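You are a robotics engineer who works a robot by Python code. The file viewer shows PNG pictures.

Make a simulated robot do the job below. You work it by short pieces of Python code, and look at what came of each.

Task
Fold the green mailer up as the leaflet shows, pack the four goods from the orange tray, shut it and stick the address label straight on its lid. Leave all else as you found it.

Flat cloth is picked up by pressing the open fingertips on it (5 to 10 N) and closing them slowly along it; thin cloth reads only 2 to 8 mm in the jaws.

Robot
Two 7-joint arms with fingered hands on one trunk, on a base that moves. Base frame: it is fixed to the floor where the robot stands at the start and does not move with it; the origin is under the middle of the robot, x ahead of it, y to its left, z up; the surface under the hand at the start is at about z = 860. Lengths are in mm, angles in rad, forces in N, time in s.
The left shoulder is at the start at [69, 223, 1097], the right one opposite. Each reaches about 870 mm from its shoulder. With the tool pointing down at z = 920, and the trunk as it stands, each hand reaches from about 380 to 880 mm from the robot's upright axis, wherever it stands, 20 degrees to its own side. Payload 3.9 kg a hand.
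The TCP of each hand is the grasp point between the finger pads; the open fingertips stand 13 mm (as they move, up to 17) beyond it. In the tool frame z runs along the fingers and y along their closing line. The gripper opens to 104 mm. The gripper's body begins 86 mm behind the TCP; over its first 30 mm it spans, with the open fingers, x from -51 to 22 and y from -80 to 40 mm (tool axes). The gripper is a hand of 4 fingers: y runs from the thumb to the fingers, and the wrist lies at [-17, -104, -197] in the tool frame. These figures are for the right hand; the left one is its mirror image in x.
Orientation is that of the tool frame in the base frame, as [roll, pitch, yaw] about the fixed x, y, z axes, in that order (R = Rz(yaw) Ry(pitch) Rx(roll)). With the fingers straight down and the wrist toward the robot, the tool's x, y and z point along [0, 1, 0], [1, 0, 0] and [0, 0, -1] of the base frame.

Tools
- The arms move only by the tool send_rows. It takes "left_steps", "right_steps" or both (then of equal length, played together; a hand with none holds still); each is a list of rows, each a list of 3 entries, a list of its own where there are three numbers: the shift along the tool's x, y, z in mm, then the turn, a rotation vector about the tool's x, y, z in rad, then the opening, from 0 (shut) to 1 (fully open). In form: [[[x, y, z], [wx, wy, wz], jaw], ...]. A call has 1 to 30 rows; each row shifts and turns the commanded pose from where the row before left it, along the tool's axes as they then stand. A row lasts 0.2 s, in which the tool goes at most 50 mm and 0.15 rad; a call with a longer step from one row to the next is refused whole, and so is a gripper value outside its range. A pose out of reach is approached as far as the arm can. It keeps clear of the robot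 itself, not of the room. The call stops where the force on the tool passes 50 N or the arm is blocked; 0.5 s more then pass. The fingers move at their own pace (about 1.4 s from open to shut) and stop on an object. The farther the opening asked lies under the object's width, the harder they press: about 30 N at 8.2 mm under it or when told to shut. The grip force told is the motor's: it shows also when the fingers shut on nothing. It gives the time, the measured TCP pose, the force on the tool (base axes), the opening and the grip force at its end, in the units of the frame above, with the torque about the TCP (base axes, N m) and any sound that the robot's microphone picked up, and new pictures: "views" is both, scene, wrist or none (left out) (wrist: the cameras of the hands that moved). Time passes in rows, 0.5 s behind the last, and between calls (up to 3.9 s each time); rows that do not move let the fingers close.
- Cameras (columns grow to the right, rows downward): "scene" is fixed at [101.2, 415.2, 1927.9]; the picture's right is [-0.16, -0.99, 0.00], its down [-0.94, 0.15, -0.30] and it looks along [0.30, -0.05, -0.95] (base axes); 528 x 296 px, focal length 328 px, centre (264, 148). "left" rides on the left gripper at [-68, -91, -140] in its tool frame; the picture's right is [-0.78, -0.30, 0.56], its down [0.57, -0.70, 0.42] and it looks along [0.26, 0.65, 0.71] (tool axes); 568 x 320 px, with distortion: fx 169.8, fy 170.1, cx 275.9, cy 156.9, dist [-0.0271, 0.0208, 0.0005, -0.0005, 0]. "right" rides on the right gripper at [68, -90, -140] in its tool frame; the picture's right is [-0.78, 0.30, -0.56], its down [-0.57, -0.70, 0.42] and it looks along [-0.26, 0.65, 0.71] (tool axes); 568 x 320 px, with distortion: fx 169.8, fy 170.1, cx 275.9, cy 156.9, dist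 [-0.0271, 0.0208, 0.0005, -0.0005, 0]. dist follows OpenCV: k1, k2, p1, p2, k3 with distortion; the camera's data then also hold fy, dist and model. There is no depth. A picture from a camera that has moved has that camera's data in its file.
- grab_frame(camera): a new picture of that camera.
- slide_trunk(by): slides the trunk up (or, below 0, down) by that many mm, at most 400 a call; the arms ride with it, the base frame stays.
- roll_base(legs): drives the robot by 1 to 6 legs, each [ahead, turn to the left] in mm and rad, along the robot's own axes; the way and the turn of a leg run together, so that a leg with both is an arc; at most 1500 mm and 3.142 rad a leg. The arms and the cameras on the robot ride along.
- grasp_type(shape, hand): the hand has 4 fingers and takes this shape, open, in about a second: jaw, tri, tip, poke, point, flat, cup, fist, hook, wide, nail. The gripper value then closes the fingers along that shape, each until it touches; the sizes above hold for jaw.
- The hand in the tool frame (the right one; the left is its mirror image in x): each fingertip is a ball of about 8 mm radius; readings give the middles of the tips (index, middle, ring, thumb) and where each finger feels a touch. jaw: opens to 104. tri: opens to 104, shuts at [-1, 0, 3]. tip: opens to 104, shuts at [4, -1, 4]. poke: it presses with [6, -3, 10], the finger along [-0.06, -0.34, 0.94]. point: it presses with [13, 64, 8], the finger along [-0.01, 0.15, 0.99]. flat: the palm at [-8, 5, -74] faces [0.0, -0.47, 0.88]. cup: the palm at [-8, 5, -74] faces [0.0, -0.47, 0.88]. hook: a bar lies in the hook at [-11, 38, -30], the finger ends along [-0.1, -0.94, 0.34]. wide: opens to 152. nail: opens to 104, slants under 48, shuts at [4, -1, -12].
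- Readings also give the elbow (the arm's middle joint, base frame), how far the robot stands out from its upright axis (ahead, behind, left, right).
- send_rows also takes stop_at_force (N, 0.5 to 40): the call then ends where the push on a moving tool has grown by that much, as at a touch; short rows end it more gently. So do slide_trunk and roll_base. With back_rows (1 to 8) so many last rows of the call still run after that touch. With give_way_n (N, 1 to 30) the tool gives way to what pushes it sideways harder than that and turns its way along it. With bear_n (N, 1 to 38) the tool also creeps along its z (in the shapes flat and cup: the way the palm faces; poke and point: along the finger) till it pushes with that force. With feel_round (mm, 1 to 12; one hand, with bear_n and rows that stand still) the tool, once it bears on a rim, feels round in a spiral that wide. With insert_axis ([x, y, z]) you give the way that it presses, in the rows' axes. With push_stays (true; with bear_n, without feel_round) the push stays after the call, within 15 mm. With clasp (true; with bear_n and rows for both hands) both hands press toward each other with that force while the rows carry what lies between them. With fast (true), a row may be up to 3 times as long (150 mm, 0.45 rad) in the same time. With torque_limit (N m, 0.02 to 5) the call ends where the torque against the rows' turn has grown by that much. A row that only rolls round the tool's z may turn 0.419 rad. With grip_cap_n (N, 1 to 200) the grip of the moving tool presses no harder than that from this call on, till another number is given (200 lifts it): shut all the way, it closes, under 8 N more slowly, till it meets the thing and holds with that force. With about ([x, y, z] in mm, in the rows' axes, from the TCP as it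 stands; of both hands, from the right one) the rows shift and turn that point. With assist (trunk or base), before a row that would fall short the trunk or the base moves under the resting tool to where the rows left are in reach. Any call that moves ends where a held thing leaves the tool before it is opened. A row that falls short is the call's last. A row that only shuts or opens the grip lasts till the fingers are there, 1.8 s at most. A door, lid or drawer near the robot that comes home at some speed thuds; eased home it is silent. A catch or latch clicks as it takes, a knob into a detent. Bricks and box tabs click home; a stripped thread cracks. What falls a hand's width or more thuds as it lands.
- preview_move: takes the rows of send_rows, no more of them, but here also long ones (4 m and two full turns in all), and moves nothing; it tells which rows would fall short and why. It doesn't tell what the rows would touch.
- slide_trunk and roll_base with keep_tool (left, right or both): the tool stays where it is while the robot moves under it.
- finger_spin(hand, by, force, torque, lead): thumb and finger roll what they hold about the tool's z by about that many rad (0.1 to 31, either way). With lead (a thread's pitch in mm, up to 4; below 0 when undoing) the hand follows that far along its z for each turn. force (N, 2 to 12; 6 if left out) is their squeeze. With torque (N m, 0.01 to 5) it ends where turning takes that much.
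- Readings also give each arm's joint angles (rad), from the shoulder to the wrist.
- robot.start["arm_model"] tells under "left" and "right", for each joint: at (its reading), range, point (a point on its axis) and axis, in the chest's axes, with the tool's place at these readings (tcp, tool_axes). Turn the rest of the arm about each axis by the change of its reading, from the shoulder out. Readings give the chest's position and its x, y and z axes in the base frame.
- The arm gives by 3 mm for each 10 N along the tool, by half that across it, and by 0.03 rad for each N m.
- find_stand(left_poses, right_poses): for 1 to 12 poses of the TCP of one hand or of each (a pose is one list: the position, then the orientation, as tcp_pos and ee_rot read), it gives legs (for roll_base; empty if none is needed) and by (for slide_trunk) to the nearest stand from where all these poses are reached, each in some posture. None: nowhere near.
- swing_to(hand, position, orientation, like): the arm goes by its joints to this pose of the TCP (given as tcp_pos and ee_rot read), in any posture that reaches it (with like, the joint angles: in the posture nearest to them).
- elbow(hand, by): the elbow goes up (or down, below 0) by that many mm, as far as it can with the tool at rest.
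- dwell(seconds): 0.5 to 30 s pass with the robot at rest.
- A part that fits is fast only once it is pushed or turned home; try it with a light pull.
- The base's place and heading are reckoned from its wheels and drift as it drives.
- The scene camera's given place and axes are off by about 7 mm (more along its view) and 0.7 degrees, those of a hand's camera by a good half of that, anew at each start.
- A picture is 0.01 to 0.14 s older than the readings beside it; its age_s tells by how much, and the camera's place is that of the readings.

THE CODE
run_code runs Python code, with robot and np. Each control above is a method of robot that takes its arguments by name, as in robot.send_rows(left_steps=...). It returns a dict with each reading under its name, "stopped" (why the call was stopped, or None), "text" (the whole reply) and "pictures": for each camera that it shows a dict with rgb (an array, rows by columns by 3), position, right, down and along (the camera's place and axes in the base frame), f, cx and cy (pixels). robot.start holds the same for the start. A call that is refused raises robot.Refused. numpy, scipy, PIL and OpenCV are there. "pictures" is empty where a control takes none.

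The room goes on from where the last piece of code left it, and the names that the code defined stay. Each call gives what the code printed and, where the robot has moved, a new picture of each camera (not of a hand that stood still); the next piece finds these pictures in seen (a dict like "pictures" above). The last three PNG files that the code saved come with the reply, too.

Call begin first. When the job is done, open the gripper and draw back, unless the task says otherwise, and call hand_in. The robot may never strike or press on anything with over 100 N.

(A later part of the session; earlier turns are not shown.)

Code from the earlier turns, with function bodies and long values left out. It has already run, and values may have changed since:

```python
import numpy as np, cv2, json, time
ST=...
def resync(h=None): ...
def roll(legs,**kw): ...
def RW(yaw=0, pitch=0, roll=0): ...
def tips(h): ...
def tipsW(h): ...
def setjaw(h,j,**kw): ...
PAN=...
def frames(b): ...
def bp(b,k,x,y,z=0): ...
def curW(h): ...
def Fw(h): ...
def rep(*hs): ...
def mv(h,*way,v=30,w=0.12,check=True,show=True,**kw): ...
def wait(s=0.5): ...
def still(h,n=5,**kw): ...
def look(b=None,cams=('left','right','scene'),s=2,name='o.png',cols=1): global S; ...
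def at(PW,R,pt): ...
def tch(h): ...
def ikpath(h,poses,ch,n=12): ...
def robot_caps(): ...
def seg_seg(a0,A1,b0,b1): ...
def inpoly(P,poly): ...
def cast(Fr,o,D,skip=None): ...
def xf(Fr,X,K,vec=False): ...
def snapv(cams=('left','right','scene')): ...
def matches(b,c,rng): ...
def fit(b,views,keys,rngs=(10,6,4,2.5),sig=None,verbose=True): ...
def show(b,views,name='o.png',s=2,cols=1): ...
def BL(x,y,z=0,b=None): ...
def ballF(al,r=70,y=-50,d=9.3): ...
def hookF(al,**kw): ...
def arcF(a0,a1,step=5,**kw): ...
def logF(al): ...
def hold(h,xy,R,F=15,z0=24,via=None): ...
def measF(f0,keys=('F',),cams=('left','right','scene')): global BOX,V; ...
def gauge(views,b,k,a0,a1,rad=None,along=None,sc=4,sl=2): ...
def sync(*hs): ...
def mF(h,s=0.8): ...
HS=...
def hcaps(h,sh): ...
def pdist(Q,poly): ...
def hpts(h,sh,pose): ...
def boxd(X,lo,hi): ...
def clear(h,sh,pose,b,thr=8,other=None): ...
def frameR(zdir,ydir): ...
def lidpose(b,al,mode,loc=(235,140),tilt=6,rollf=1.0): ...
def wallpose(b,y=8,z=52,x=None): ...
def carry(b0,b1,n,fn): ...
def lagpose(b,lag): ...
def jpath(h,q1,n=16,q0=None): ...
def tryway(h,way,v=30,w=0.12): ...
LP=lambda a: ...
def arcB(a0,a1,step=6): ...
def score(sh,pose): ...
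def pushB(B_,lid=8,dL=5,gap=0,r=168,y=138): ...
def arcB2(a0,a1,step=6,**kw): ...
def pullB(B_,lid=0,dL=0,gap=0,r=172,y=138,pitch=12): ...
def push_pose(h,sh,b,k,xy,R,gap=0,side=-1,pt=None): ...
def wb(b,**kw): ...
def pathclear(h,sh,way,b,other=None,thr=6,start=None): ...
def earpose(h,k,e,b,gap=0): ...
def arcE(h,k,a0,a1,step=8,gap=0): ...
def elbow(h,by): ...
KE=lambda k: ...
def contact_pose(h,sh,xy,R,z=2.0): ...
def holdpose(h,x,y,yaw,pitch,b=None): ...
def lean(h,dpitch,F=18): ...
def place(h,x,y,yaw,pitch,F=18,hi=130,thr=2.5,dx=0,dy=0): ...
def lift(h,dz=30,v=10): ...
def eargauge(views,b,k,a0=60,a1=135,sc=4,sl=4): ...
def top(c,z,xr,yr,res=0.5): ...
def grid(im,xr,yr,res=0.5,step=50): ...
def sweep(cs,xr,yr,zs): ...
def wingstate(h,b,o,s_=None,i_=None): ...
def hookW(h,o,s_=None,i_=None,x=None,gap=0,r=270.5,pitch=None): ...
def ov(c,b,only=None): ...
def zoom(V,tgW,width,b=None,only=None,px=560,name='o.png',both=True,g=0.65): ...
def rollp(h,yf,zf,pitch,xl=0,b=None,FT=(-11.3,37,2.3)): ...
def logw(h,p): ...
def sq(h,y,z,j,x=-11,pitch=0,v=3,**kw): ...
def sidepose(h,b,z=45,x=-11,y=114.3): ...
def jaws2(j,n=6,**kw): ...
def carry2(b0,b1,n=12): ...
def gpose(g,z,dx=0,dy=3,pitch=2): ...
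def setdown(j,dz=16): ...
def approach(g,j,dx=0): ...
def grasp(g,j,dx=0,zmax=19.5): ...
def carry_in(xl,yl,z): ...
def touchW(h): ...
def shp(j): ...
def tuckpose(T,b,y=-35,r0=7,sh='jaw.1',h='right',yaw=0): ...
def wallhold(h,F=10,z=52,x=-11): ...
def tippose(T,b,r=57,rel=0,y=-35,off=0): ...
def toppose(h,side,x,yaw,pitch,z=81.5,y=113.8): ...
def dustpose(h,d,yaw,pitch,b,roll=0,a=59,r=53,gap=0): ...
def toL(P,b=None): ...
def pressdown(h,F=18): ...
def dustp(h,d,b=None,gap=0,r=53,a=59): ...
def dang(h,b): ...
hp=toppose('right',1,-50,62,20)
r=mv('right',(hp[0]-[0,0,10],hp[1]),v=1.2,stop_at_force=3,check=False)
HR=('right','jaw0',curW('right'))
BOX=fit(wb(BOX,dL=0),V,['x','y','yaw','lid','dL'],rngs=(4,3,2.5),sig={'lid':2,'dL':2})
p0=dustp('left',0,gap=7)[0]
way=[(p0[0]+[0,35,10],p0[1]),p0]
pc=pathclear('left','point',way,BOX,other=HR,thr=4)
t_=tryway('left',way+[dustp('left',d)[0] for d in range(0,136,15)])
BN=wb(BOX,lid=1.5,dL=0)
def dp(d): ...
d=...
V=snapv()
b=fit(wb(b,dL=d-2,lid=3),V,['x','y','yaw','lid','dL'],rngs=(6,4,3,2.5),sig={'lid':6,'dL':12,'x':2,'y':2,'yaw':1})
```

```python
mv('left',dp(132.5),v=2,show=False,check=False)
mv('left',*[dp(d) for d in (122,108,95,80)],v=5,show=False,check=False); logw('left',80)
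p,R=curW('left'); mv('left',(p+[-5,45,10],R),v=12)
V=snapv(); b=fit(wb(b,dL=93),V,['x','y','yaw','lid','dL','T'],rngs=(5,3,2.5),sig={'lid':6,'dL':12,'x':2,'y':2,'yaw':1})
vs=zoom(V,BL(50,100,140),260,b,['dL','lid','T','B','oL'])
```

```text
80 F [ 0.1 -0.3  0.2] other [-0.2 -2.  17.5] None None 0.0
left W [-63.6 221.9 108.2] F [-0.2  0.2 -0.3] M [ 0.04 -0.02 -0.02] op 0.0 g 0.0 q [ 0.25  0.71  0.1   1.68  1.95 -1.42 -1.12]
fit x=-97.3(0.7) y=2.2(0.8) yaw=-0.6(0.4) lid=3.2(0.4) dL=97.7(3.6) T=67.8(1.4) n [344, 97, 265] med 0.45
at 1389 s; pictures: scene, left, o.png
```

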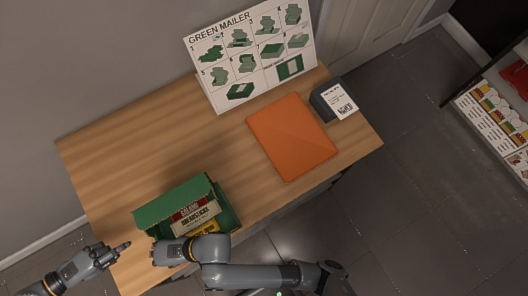

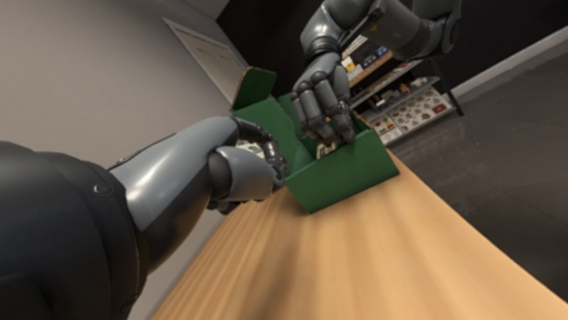

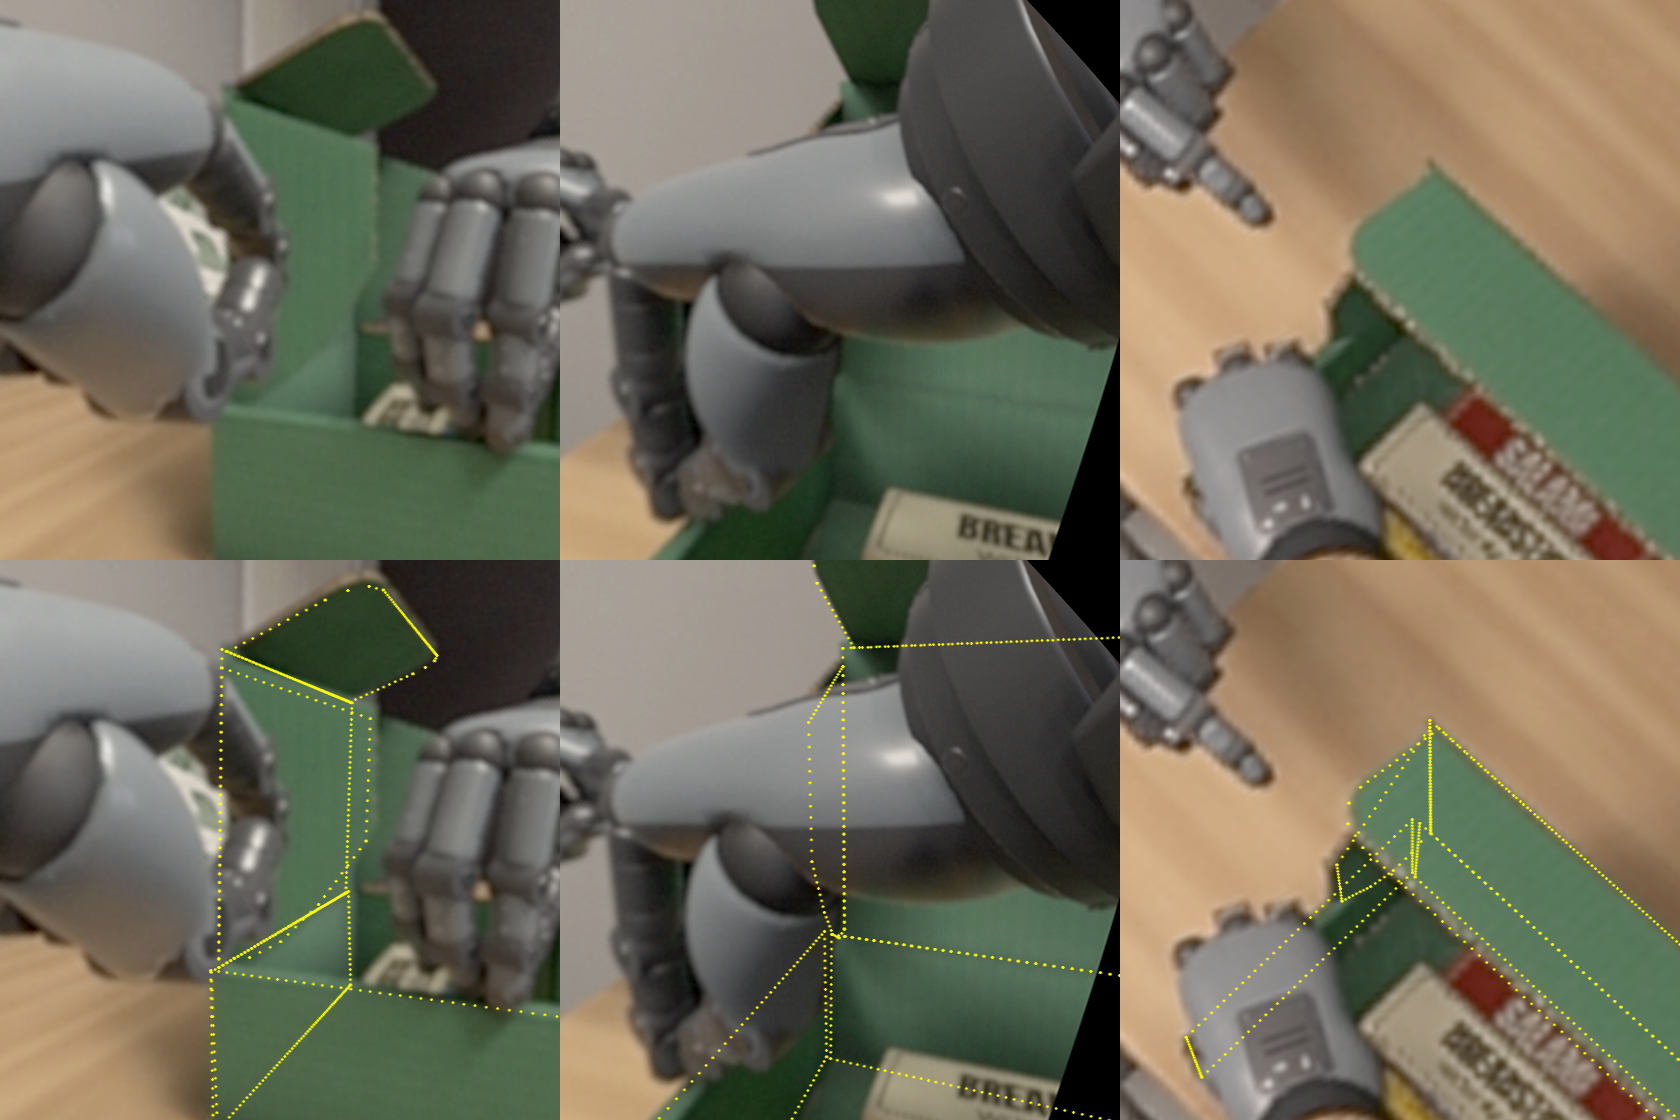

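```python
BOX=wb(b,dL=96.5)
lift('right',25); p,R=curW('right'); HL=('left','point',curW('left'))
way=[(p+[-10,-5,0],R),(BL(-52,0,125),RW(62,18)),(BL(-52,-110,125),RW(66,16)),(BL(-40,-190,140),RW(66,14))]
pc=pathclear('right','jaw0',way,BOX,other=HL,thr=6); print(pc,tryway('right',way)); assert not pc
mv('right',*way,v=22)
p,R=curW('left'); mv('left',(p+[0,25,25],RW(-80,25)),v=20)
roll([[-70,0]]); wait(0.8); resync(); rep()
V=snapv(); BOX=fit(BOX,V,['x','y','yaw','lid','T','dR','dL','F'],rngs=(8,5,3,2.5),sig={'lid':3,'T':5,'dR':4,'dL':4,'F':3})
show(BOX,V,s=1,cols=2)
```

```text
{} ok
right W [-136.5 -185.7  138. ] F [-0.2 -0.  -0.3] M [ 0.03  0.01 -0.03] op 0.3 g 30.2 q [ 0.16  0.67  0.09  2.22  1.43 -1.51 -0.55]
left W [-63.  244.5 132.8] F [-1.1 -0.8  0.3] M [ 0.04  0.   -0.01] op 0.0 g 0.1 q [ 0.3   0.85  0.07  1.78  1.85 -1.44 -0.95]
None [-315.1, 403.7, 0.356] [586.0, 237.0, 508.0, 479.0]
left W [-132.7  249.8  131.9] F [0.1 0.3 0.8] M [-0.01  0.   -0.05] op 0.0 g 0.1 q [ 0.3   0.85  0.07  1.78  1.85 -1.45 -0.95]
right W [-206.1 -182.   137.4] F [-1.1  0.4  0.1] M [ 0.01  0.05 -0.05] op 0.3 g 30.2 q [ 0.16  0.67  0.09  2.22  1.43 -1.51 -0.55]
fit x=-96.0(0.4) y=0.7(0.8) yaw=-0.6(0.3) lid=3.8(0.4) T=66.2(0.6) dR=96.3(3.3) dL=97.7(2.1) F=86.9(0.7) n [393, 425, 402] med 0.34
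at 1397 s; pictures: scene, right, left, o.png
```

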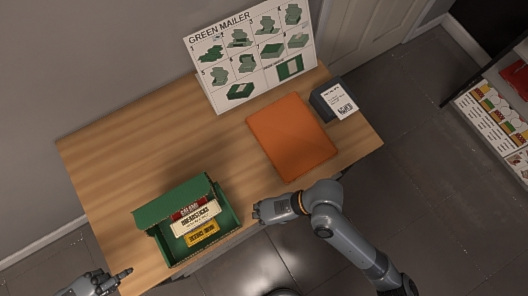

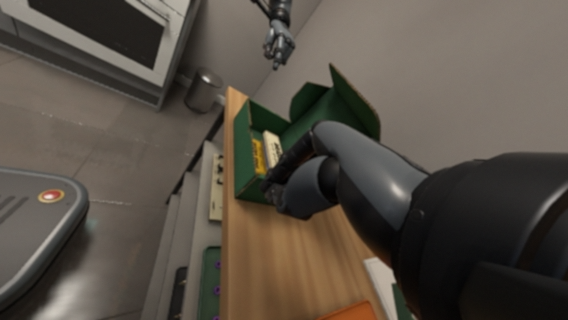

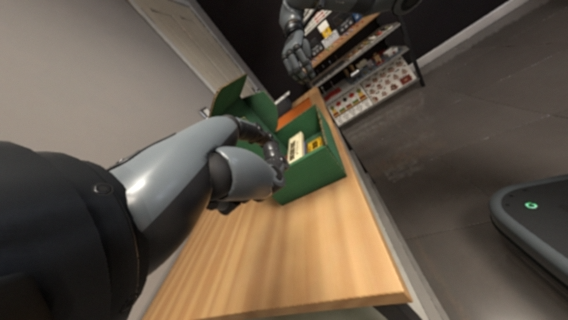

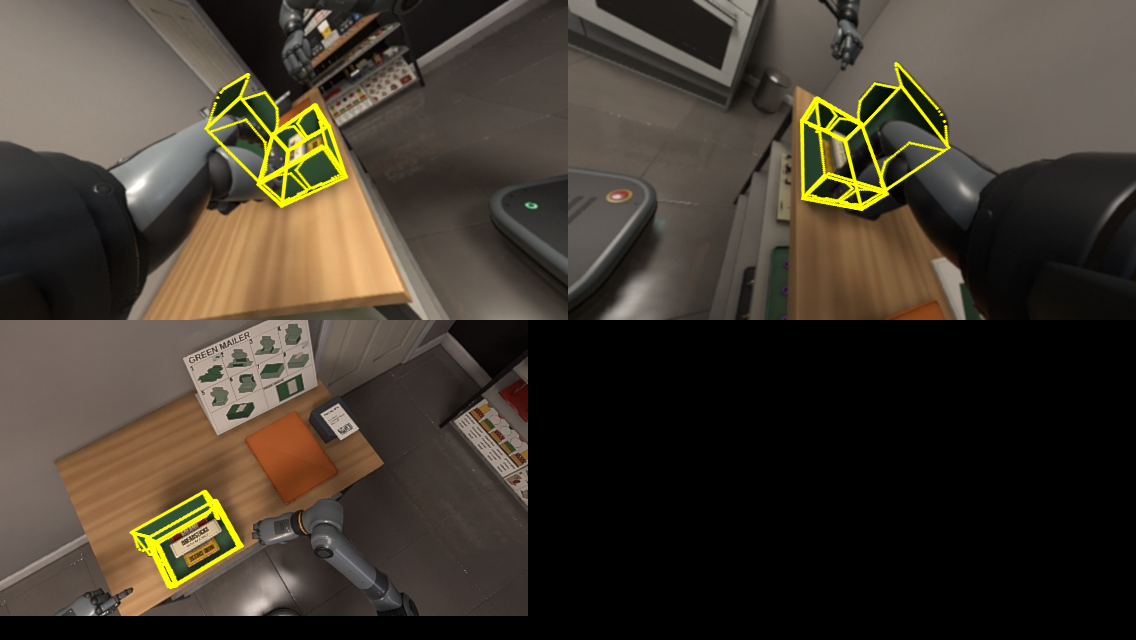

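```python
def pointhold(x=-10,y=115.5,z=90.5): return at(BL(x,y,z),RW(BOX['yaw']-85,12),(-12.8,64,1))
def lidp(al,sh='jaw1',a=128,y=-15,gap=0,pitch=None,b=None,pt=(-11,60,3.4)):
    b=b or BOX; bb=wb(b,B=np.interp(al,[0,20],[b['B'],90])); bb['lid']=al+90-bb['B']
    R=RW(b['yaw'],np.interp(al,[0,62],[-3,14]) if pitch is None else pitch)
    return push_pose('right',sh,bb,'lid',(154.2+a,y),R,gap,pt=pt),bb
HLp=('left','point',pointhold())
al0=BOX['B']+BOX['lid']-90; print(al0)
for al in (al0,15,30,45,60):
    ps,bb=lidp(al); print(round(al),ps[0].round(),clear('right','jaw1',ps,bb,10,HLp),clear('left','point',HLp[2],bb,6))
p0=lidp(al0,gap=6)[0]
wayR=[(BL(-70,-170,270),RW(35,10)),(BL(-30,-60,310),RW(8,0)),(p0[0]+[0,0,75],p0[1]),p0]
print(pathclear('right','jaw1',wayR,BOX,other=HLp,thr=8),tryway('right',wayR+[lidp(al)[0] for al in range(5,61,5)]))
ph=pointhold(); wayL=[(ph[0]+[0,25,25],ph[1]),(ph[0]+[0,0,8],ph[1])]
print(pathclear('left','point',wayL,BOX,thr=5),tryway('left',wayL+[ph]))
```

```text
1.9315708525801085
2 [-68.  -4. 213.] {'lid': (-0.0, 'idx2'), 'T': (-0.0, 'idx2')} {'oL': (0.8, 'idx3'), 'sL': (0.5, 'idx3'), 'iL': (1.6, 'idx3')}
15 [-102.   -3.  207.] {'lid': (0.0, 'mid3'), 'T': (0.0, 'idx2')} {'oL': (0.8, 'idx3'), 'sL': (0.5, 'idx3'), 'iL': (1.6, 'idx3')}
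30 [-135.   -3.  192.] {'lid': (-0.0, 'mid3'), 'T': (4.2, 'idx2')} {'oL': (0.8, 'idx3'), 'sL': (0.5, 'idx3'), 'iL': (1.6, 'idx3')}
45 [-163.   -3.  169.] {'lid': (0.0, 'mid3'), 'T': (7.6, 'idx2')} {'dL': (5.7, 'idx3'), 'oL': (0.8, 'idx3'), 'sL': (0.5, 'idx3'), 'iL': (1.6, 'idx3')}
60 [-184.   -2.  140.] {'lid': (-0.0, 'mid3')} {'dL': (3.0, 'idx3'), 'oL': (0.8, 'idx3'), 'sL': (0.5, 'idx3'), 'iL': (1.6, 'idx3')}
{'T': (-0.3, 'th1', [-61.0, -4.0, 213.0]), 'lid': (5.8, 'idx2', [-61.0, -4.0, 213.0])} ok
{} ok
at 1397 s; pictures: scene
```

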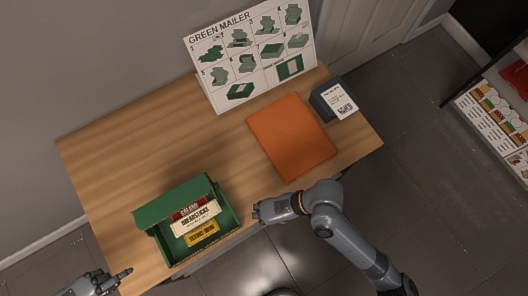

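```python
mv('left',*wayL,v=15,show=False); sync('left')
r=mv('left',(ph[0]-[0,0,8],ph[1]),v=1.2,stop_at_force=3,check=False); print(toL(tipsW('left')[0]),touchW('left'))
assert r['stopped']
pressdown('left',13); print(toL(tipsW('left')[0]),[None if t_ is None else toL(t_).round(1) for t_ in touchW('left')])
HL=('left','point',curW('left'))
def lp(al,gap=0): return lidp(al,a=np.interp(al,[0,30],[138,130]),gap=gap)[0]
p0=lp(al0,3.5)
setjaw('right',1.0)
wayR=[(BL(-70,-170,270),RW(35,10)),(BL(-30,-60,310),RW(8,0)),(p0[0]+[0,0,70],p0[1]),p0]
print(pathclear('right','jaw1',wayR,BOX,other=HL,thr=8))
mv('right',*wayR[:3],v=25); sync('right'); wait(0.5)
V=snapv(); BOX=fit(BOX,V,['x','y','yaw','lid'],rngs=(4,3,2.5),sig={'lid':3}); print(tipsW('right'),bp(BOX,'lid',303.2,-15))
```

```text
left W [-98.6 178.3  73.9] F [0.5 0.4 2.5] M [-0.15  0.03  0.02] op 0.0 g 0.1 q [ 0.53  0.75 -0.26  1.66  1.6  -1.43 -0.93]
  stopped: stopped in row 16 (left hand): the force on the tool changed by as much as was asked; the commanded pose now lies on the row's line, as far along as the tool got
  >> left_touch: [[-13.8, 61.4, 6.7], -, -, -]
[-12.087 115.171  86.422] [[-107.4, 116.0, 80.4], None, None, None]
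left W [-98.9 177.9  69.5] F [ 0.1  2.5 12.3] M [-0.79  0.09 -0.02] op 0.0 g 0.0 q [ 0.52  0.74 -0.26  1.63  1.62 -1.42 -0.96]
  >> left_touch: [[-13.0, 65.1, 2.8], -, -, -]
[-11.851 113.053  86.139] [array([-12.3, 112.4,  82. ]), None, None, None]
{'lid': (3.3, 'idx2', [-67.0, -4.0, 222.0]), 'T': (3.3, 'idx2', [-67.0, -4.0, 222.0])}
right W [-65.9  -2.7 292.7] F [-0.5  0.2 -0.2] M [ 0.02 -0.04 -0.01] op 102.4 g 0.0 q [ 1.3   0.57 -0.78  1.72  0.87 -1.78  1.09]
  >> left_touch: [[-13.5, 62.6, 5.2], -, -, -]
fit x=-94.0(0.6) y=1.8(0.4) yaw=-0.8(0.2) lid=4.1(0.3) n [420, 483, 151] med 0.57
[[ -10.896    6.773  286.092]
 [  -6.507  -15.971  286.127]
 [  -6.917  -40.573  288.789]
 [-125.607   -3.734  295.031]] [-20.614 -14.245 227.051]
at 1412 s; pictures: scene, right, left
```

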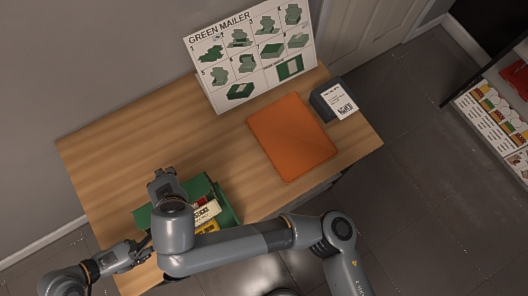

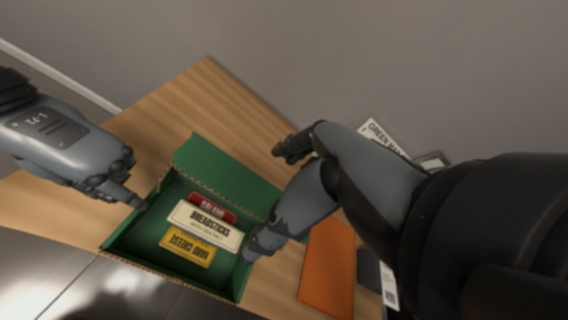

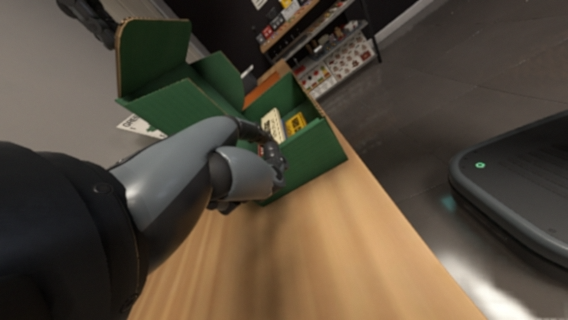

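```python
al0=BOX['B']+BOX['lid']-90
p0=lp(al0,5.5)
mv('right',(p0[0]+[0,0,40],p0[1]),(p0[0]+[0,0,1],p0[1]),v=8); logw('right','behind')
for al in (al0,8,13,18,24,30):
    mv('right',lp(al),v=6,show=False,check=False); logw('right',round(al))
    if np.linalg.norm(Fw('right'))>7: break
V=snapv(); b=fit(wb(BOX,B=90,lid=al),V,['x','y','yaw','lid','T','dL','dR'],rngs=(6,4,3,2.5),sig={'lid':6,'T':6,'dL':3,'dR':3,'x':2,'y':2,'yaw':1})
show(b,V,s=1,cols=2)
```

```text
right W [-63.6  -3.6 222.5] F [-0.7 -0.9  0.3] M [-0.02  0.03  0.  ] op 102.4 g 0.0 q [ 1.17  0.58 -0.86  1.76  0.77 -1.67  1.13]
  >> left_touch: [[-13.4, 61.4, 3.9], -, -, -]
behind F [-0.7 -0.9  0.3] other [ 0.8 -0.7 13.3] None None 102.4
2 F [0.2 0.1 0.3] other [ 0.6  0.6 13.1] None None 102.4
8 F [ 0.2 -0.1  0. ] other [ 0.7  0.1 14. ] None [[11.3, 49.3, -9.7], None, None, None] 100.8
13 F [ 1.5 -0.2  1. ] other [ 0.2  0.3 13.9] None [[12.3, 42.1, -10.2], None, None, None] 100.8
18 F [1.7 0.1 0.1] other [ 0.   0.5 13.4] None [[11.2, 44.1, 6.6], None, None, None] 101.6
24 F [2.2 0.9 0.4] other [ 0.3  0.4 14.3] None [[11.9, 46.8, 6.7], None, None, None] 100.7
30 F [ 2.1 -0.4  1.4] other [ 0.8  0.6 13.9] None [[11.0, 45.1, 6.6], None, None, None] 100.8
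fit x=-98.7(0.3) y=1.8(0.4) yaw=-0.8(0.2) lid=30.8(0.2) T=67.4(0.6) dL=97.3(6.1) dR=93.1(7.9) n [315, 265, 322] med 0.34
at 1420 s; pictures: scene, right, o.png
```

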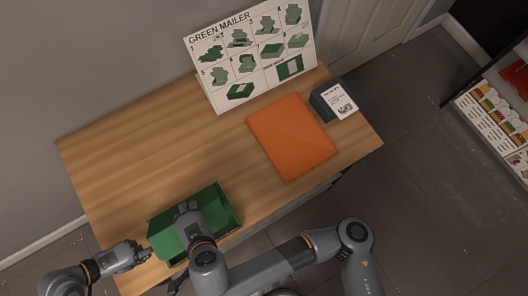

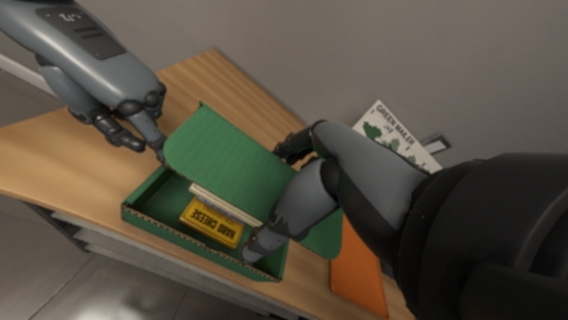

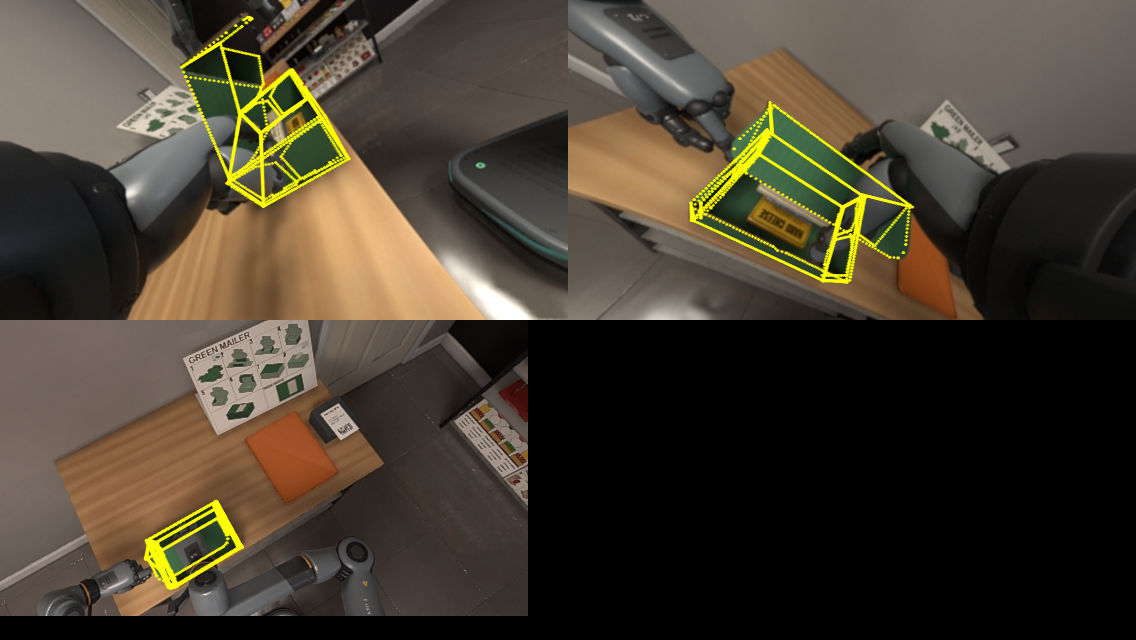

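```python
BOX.update(x=-98,y=1.8,yaw=-0.8)
for al in (37,44,51,58):
    mv('right',lp(al),v=6,show=False,check=False); logw('right',round(al))
    if np.linalg.norm(Fw('right'))>7: break
V=snapv(); b=fit(wb(b,lid=al),V,['x','y','yaw','lid','T','F'],rngs=(6,4,3,2.5),sig={'lid':6,'T':6,'x':2,'y':2,'yaw':1,'F':2})
vs=zoom(V,BL(-20,0,100),340,b,['lid','T','dL','dR','F','oL','oR'])
```

```text
37 F [1.4 0.2 0.3] other [ 0.7  0.6 13.7] None [[10.8, 47.7, 8.3], None, None, None] 100.7
44 F [ 1.6 -0.1 -0.1] other [ 0.2  0.5 13.9] None [[12.0, 47.1, 8.3], None, None, None] 100.3
51 F [1.8 0.5 1.5] other [-0.4  0.5 14.8] None [[11.3, 43.2, 8.9], None, None, None] 100.2
58 F [ 1.2 -0.9  0.7] other [ 0.   1.1 14.3] None [[10.6, 45.4, 11.2], None, None, None] 100.8
fit x=-97.5(0.8) y=1.6(0.5) yaw=-0.6(0.3) lid=61.2(0.3) T=61.3(1.2) F=88.2(0.8) n [292, 238, 286] med 0.42
at 1425 s; pictures: scene, right, left, o.png
```

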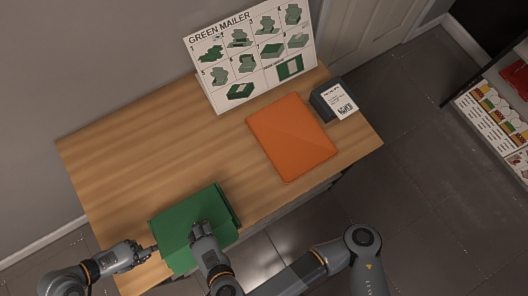

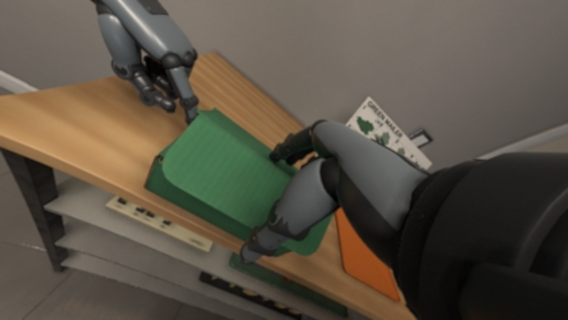

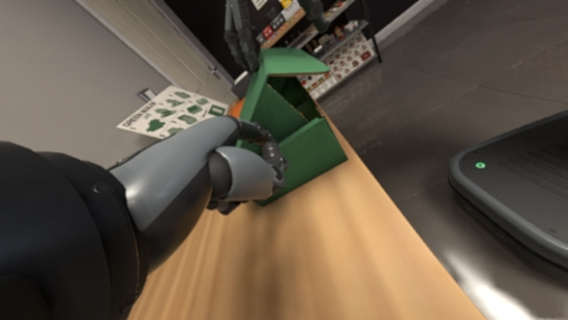

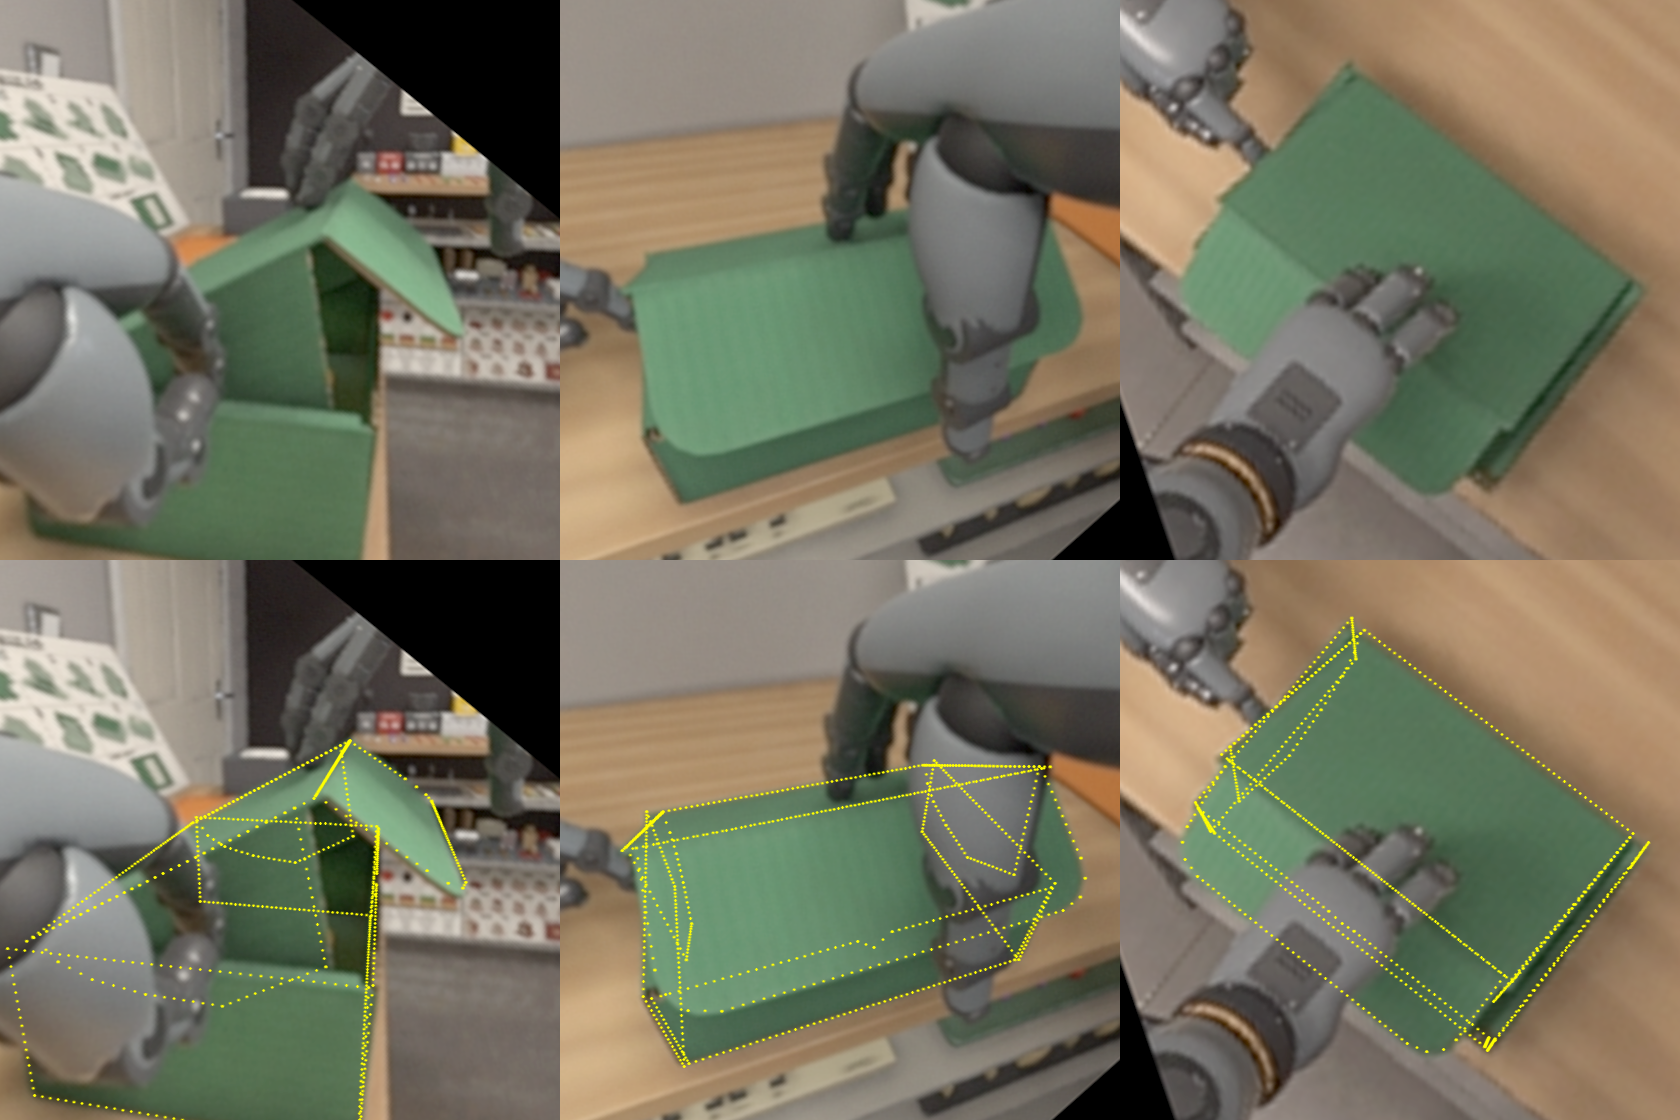

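```python
BOX.update(x=-97.7,y=1.6,yaw=-0.7,F=87.5)
mv('right',*[lp(al) for al in (50,42,34,28)],v=6,show=False,check=False); logw('right',28)
p,R=curW('right'); mv('right',(p+[3,0,45],R),v=10,show=False); resync('right')
setjaw('right',0.4); wait(0.8); setjaw('right',0.52); wait(0.8); print(tips('right'),ST['last']['right_opening'])
V=snapv(); b=fit(wb(b,lid=36,T=66),V,['x','y','yaw','B','lid','T','F'],rngs=(6,4,3,2.5),sig={'lid':6,'T':6,'x':2,'y':2,'yaw':1,'F':2,'B':2})
vs=zoom(V,BL(-20,0,130),340,b,['lid','T','dL','dR','F','oL','oR'])
```

```text
28 F [-0.1  0.5  0. ] other [-0.3  0.6 13. ] None None 102.7
[[  9.7  34.1   4.5]
 [-10.8  34.1   3.7]
 [-33.   35.3  -0.5]
 [  0.2 -36.3   3.1]] 52.9
fit x=-98.8(0.3) y=2.1(0.6) yaw=-0.7(0.2) B=92.9(0.5) lid=33.4(0.7) T=65.8(0.6) F=88.1(0.4) n [335, 374, 314] med 0.25
at 1434 s; pictures: scene, right, left, o.png
```

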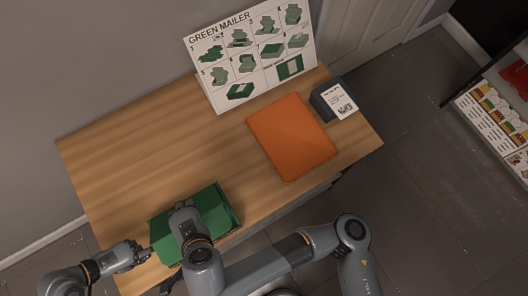

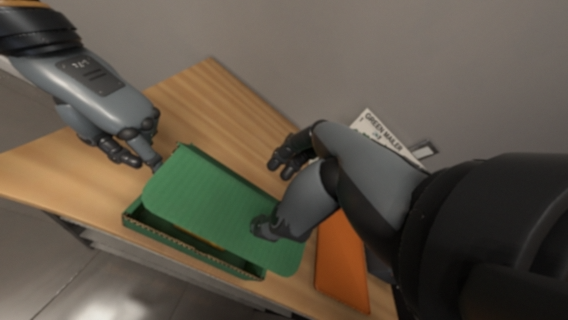

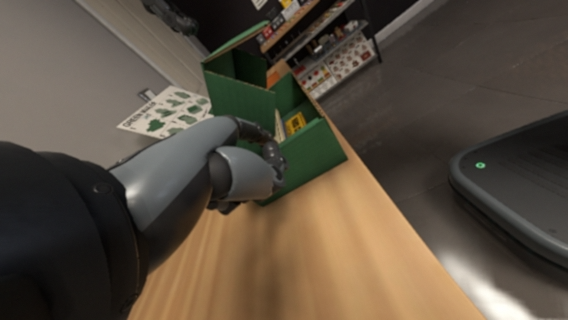

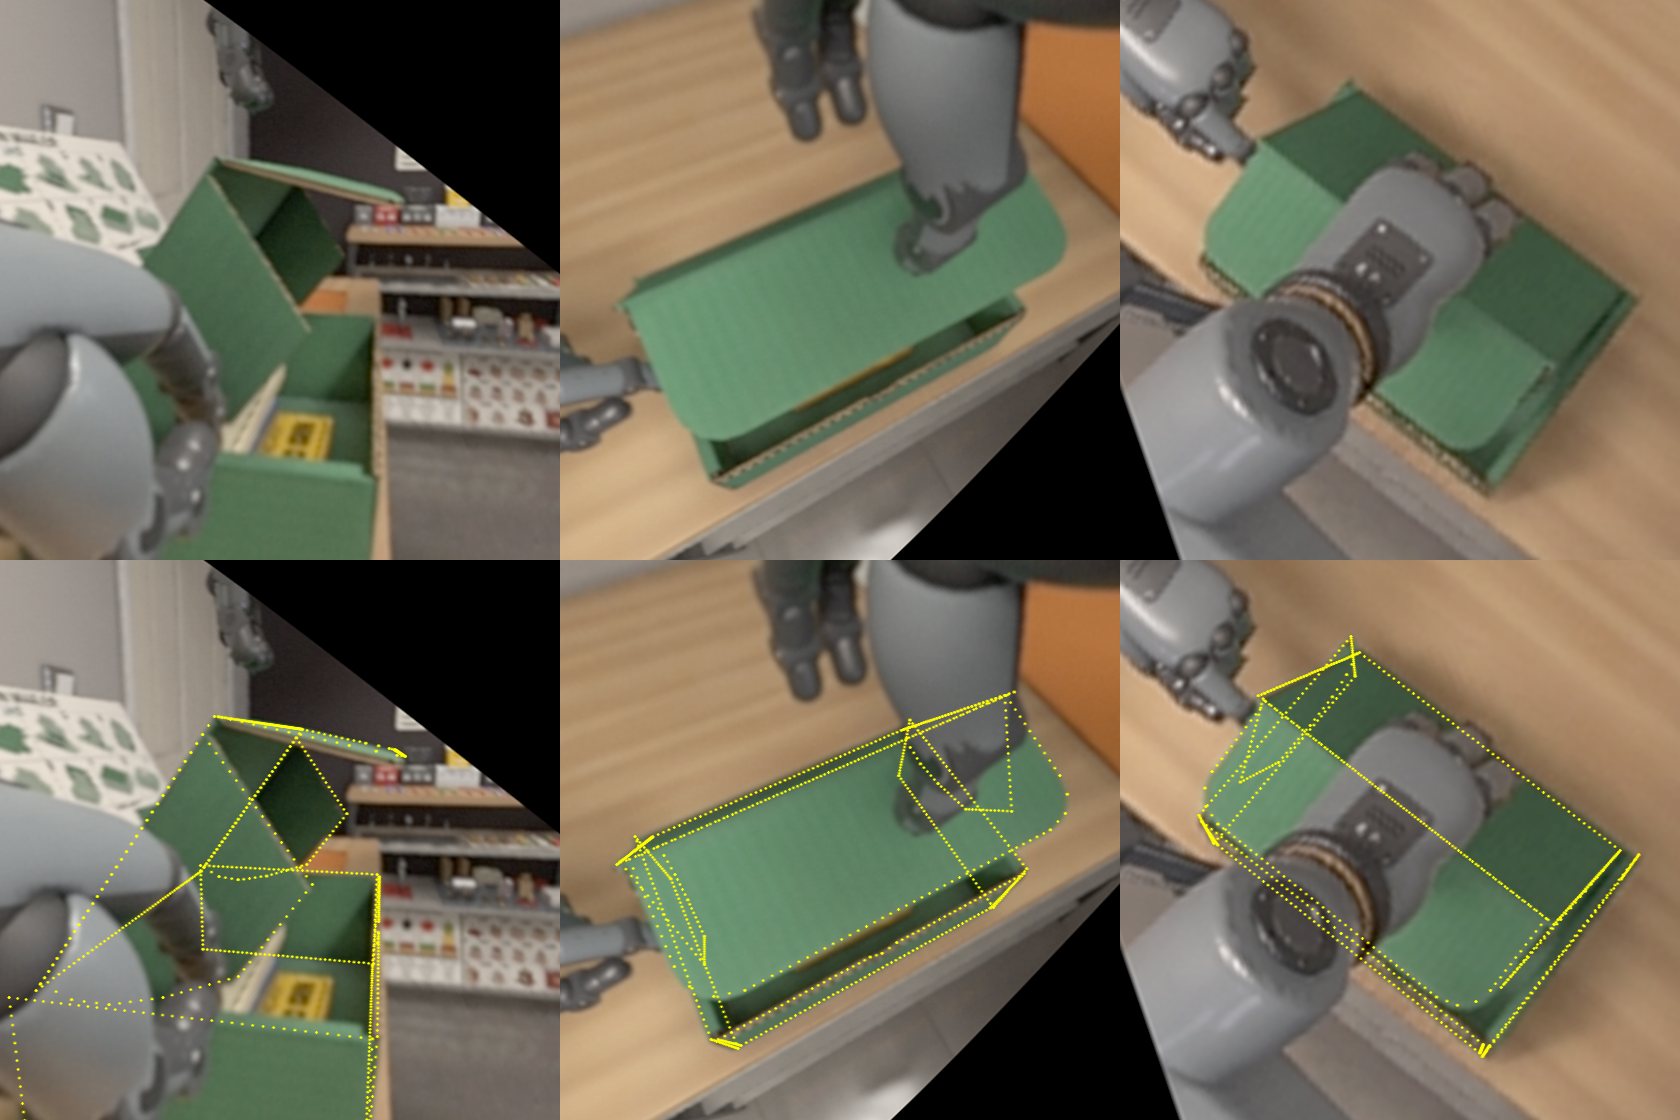

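```python
BOX=dict(b); BOX['F']=87.8
HS['jawC']=[[(11,39,-28),(10,38,-10),(9.7,34.1,4.5)],[(-11,57,-30),(-11,47,-9),(-10.8,34.1,3.7)],[(-33,48,-34),(-33,43,-14),(-33,35.3,-0.5)],[(3,-36,-45),(1,-34,-16),(0.2,-36.3,3.1)]]
def cpose(al,T,B=91,r=52,y=-5,gap=0,fgap=0):
    bb=wb(BOX,B=B,lid=al+90-B,T=T); Fr=frames(bb); Rk,t=Fr['T']; P0=Rk@np.array([303.2+r,y,-9.5-gap])+t; Rl,tl=Fr['lid']
    for pit in np.arange(70,-30,-0.25):
        ps=at(P0,RW(bb['yaw'],pit),HS['jawC'][3][2]); nm,X,rr=hpts('right','jawC',ps); m=np.array([not n.startswith('th') for n in nm])
        Q=(X[m]-tl)@Rl; d=pdist(Q,PAN['lid'][3])-rr[m]-1.5-0.7
        if d.min()<fgap: break
    return ps,bb,pit,303.2-Q[d.argmin(),0]
ST_=[(36.3,66,93),(43,68,93),(50,74,92.5),(54,84,92),(56.5,95,91),(57.5,101,90.5),(58.5,105,90.5)]
for s_ in ST_+[(62,104.5,90.5),(66,104,90.5)]:
    ps,bb,pit,a_=cpose(*s_); print(s_,ps[0].round(),pit,round(a_),'tip',toL(bp(bb,'T',375.7,0,-1.5)).round(1),{k:v for k,v in clear('right','jawC',ps,bb,8,HL).items()})
print('wall',toL(bp(BOX,'F',-155.2,50,1.5)))
p0=cpose(*ST_[0],gap=5,fgap=5)[0]
print(tryway('right',[(p0[0]+[0,0,12],p0[1]),p0]+[cpose(*s_)[0] for s_ in ST_+[(66,104,90.5)]]))
```

```text
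(36.3, 66, 93) [-131.   -3.  198.] -2.5 15 tip [-86.7   0.  184.2] {'lid': (0.5, 'idx3'), 'T': (-0.3, 'th3')}
(43, 68, 93) [-144.   -3.  184.] 5.5 16 tip [-97.2   0.  162.5] {'lid': (0.5, 'idx3'), 'T': (-0.3, 'th3')}
(50, 74, 92.5) [-154.   -2.  166.] 16.25 17 tip [-101.8    0.   134.6] {'lid': (0.6, 'idx3'), 'T': (-0.3, 'th3')}
(54, 84, 92) [-156.   -2.  152.] 25.5 20 tip [-96.2   0.  112.9] {'lid': (0.7, 'idx3'), 'T': (-0.3, 'th3')}
(56.5, 95, 91) [-152.   -2.  141.] 31.25 26 tip [-84.8   0.   97.4] {'lid': (0.6, 'idx3'), 'T': (-0.3, 'th3')}
(57.5, 101, 90.5) [-148.   -2.  136.] 32.75 31 tip [-77.6  -0.   91.3] {'lid': (0.7, 'idx3'), 'T': (-0.3, 'th3')}
(58.5, 105, 90.5) [-145.   -3.  131.] 33.25 36 tip [-73.   0.  87.] {'lid': (0.6, 'idx3'), 'T': (-0.3, 'th3')}
(62, 104.5, 90.5) [-149.   -2.  124.] 37.0 35 tip [-73.9  -0.   78. ] {'lid': (0.7, 'idx3'), 'T': (-0.3, 'th3')}
(66, 104, 90.5) [-152.   -2.  115.] 41.0 34 tip [-74.2   0.   67.7] {'F': (1.5, 'th3'), 'lid': (0.7, 'idx3'), 'T': (-0.3, 'th3')}
wall [-78.215  50.     79.2  ]
ok
at 1434 s; pictures: scene
```

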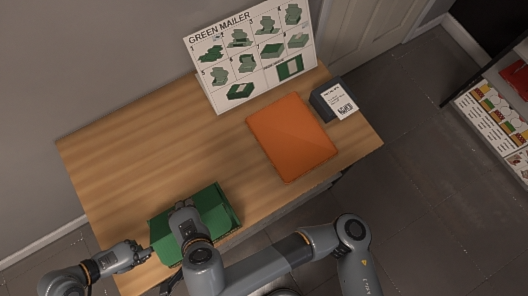

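```python
pressdown('left',17); HL=('left','point',curW('left')); print(toL(tipsW('left')[0]))
YC=20
p0=cpose(*ST_[0],y=YC,gap=5,fgap=5)[0]
way=[(p0[0]+[0,0,15],p0[1]),p0]
print(pathclear('right','jawC',way,BOX,other=HL,thr=3),clear('right','jawC',cpose(66,104,90.5,y=YC)[0],wb(BOX,lid=0),3,HL),tryway('right',way+[cpose(*s_,y=YC)[0] for s_ in ST_+[(66,104,90.5)]]))
mv('right',*way,v=10,show=False); sync('right')
for s_ in ST_[:6]:
    mv('right',cpose(*s_,y=YC)[0],v=4,w=0.04,show=False,check=False); logw('right',s_)
    if np.linalg.norm(Fw('right'))>9 or ST['last']['stopped']: break
V=snapv(); b=fit(cpose(*s_)[1],V,['x','y','yaw','B','lid','T','F'],rngs=(6,4,3,2.5),sig={'lid':6,'T':6,'x':2,'y':2,'yaw':1,'F':2,'B':2})
print('tip',toL(bp(b,'T',375.7,0,-1.5),b).round(1),'wall',toL(bp(b,'F',-155.2,50,1.5),b).round(1))
vs=zoom(V,BL(-65,40,95),240,b,['lid','T','F','oL','oR'])
```

```text
left W [-98.4 175.6  70. ] F [-0.1  1.5 16.3] M [-1.05  0.15 -0.02] op 0.2 g 0.1 q [ 0.52  0.74 -0.26  1.63  1.62 -1.42 -0.97]
  >> left_touch: [[-12.9, 61.9, 4.2], -, -, -]
[ -9.547 111.342  84.7  ]
{} {'F': (0.4, 'th3')} ok
(36.3, 66, 93) F [-0.  -0.3 -0.3] other [ 0.1  1.5 16.5] None None 52.8
(43, 68, 93) F [-0.7 -0.   0.3] other [ 0.3  0.5 16.4] None [None, None, None, [1.1, -35.7, 10.2]] 53.4
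(50, 74, 92.5) F [-0.1 -0.3  1.9] other [ 1.4  0.7 16.3] None [None, None, None, [1.6, -34.9, 12.1]] 53.5
(54, 84, 92) F [-0.9  0.2  0.4] other [ 0.5  1.3 16.8] None [None, None, None, [-0.3, -35.0, 10.7]] 53.5
(56.5, 95, 91) F [-1.4 -0.5  1.4] other [ 0.8  0.1 16.2] None [None, None, None, [-0.3, -33.2, 8.5]] 54.0
(57.5, 101, 90.5) F [-3.4  0.2  1.9] other [ 0.5 -0.7 14.7] None [None, None, None, [-0.4, -31.5, 9.7]] 54.0
fit x=-97.5(0.3) y=1.1(0.5) yaw=-0.7(0.2) B=92.2(0.7) lid=54.8(0.8) T=97.4(1.1) F=87.9(0.5) n [218, 272, 459] med 0.35
tip [-83.9  -0.   94.5] wall [-78.1  50.   79.2]
at 1446 s; pictures: scene, right, left, o.png
```

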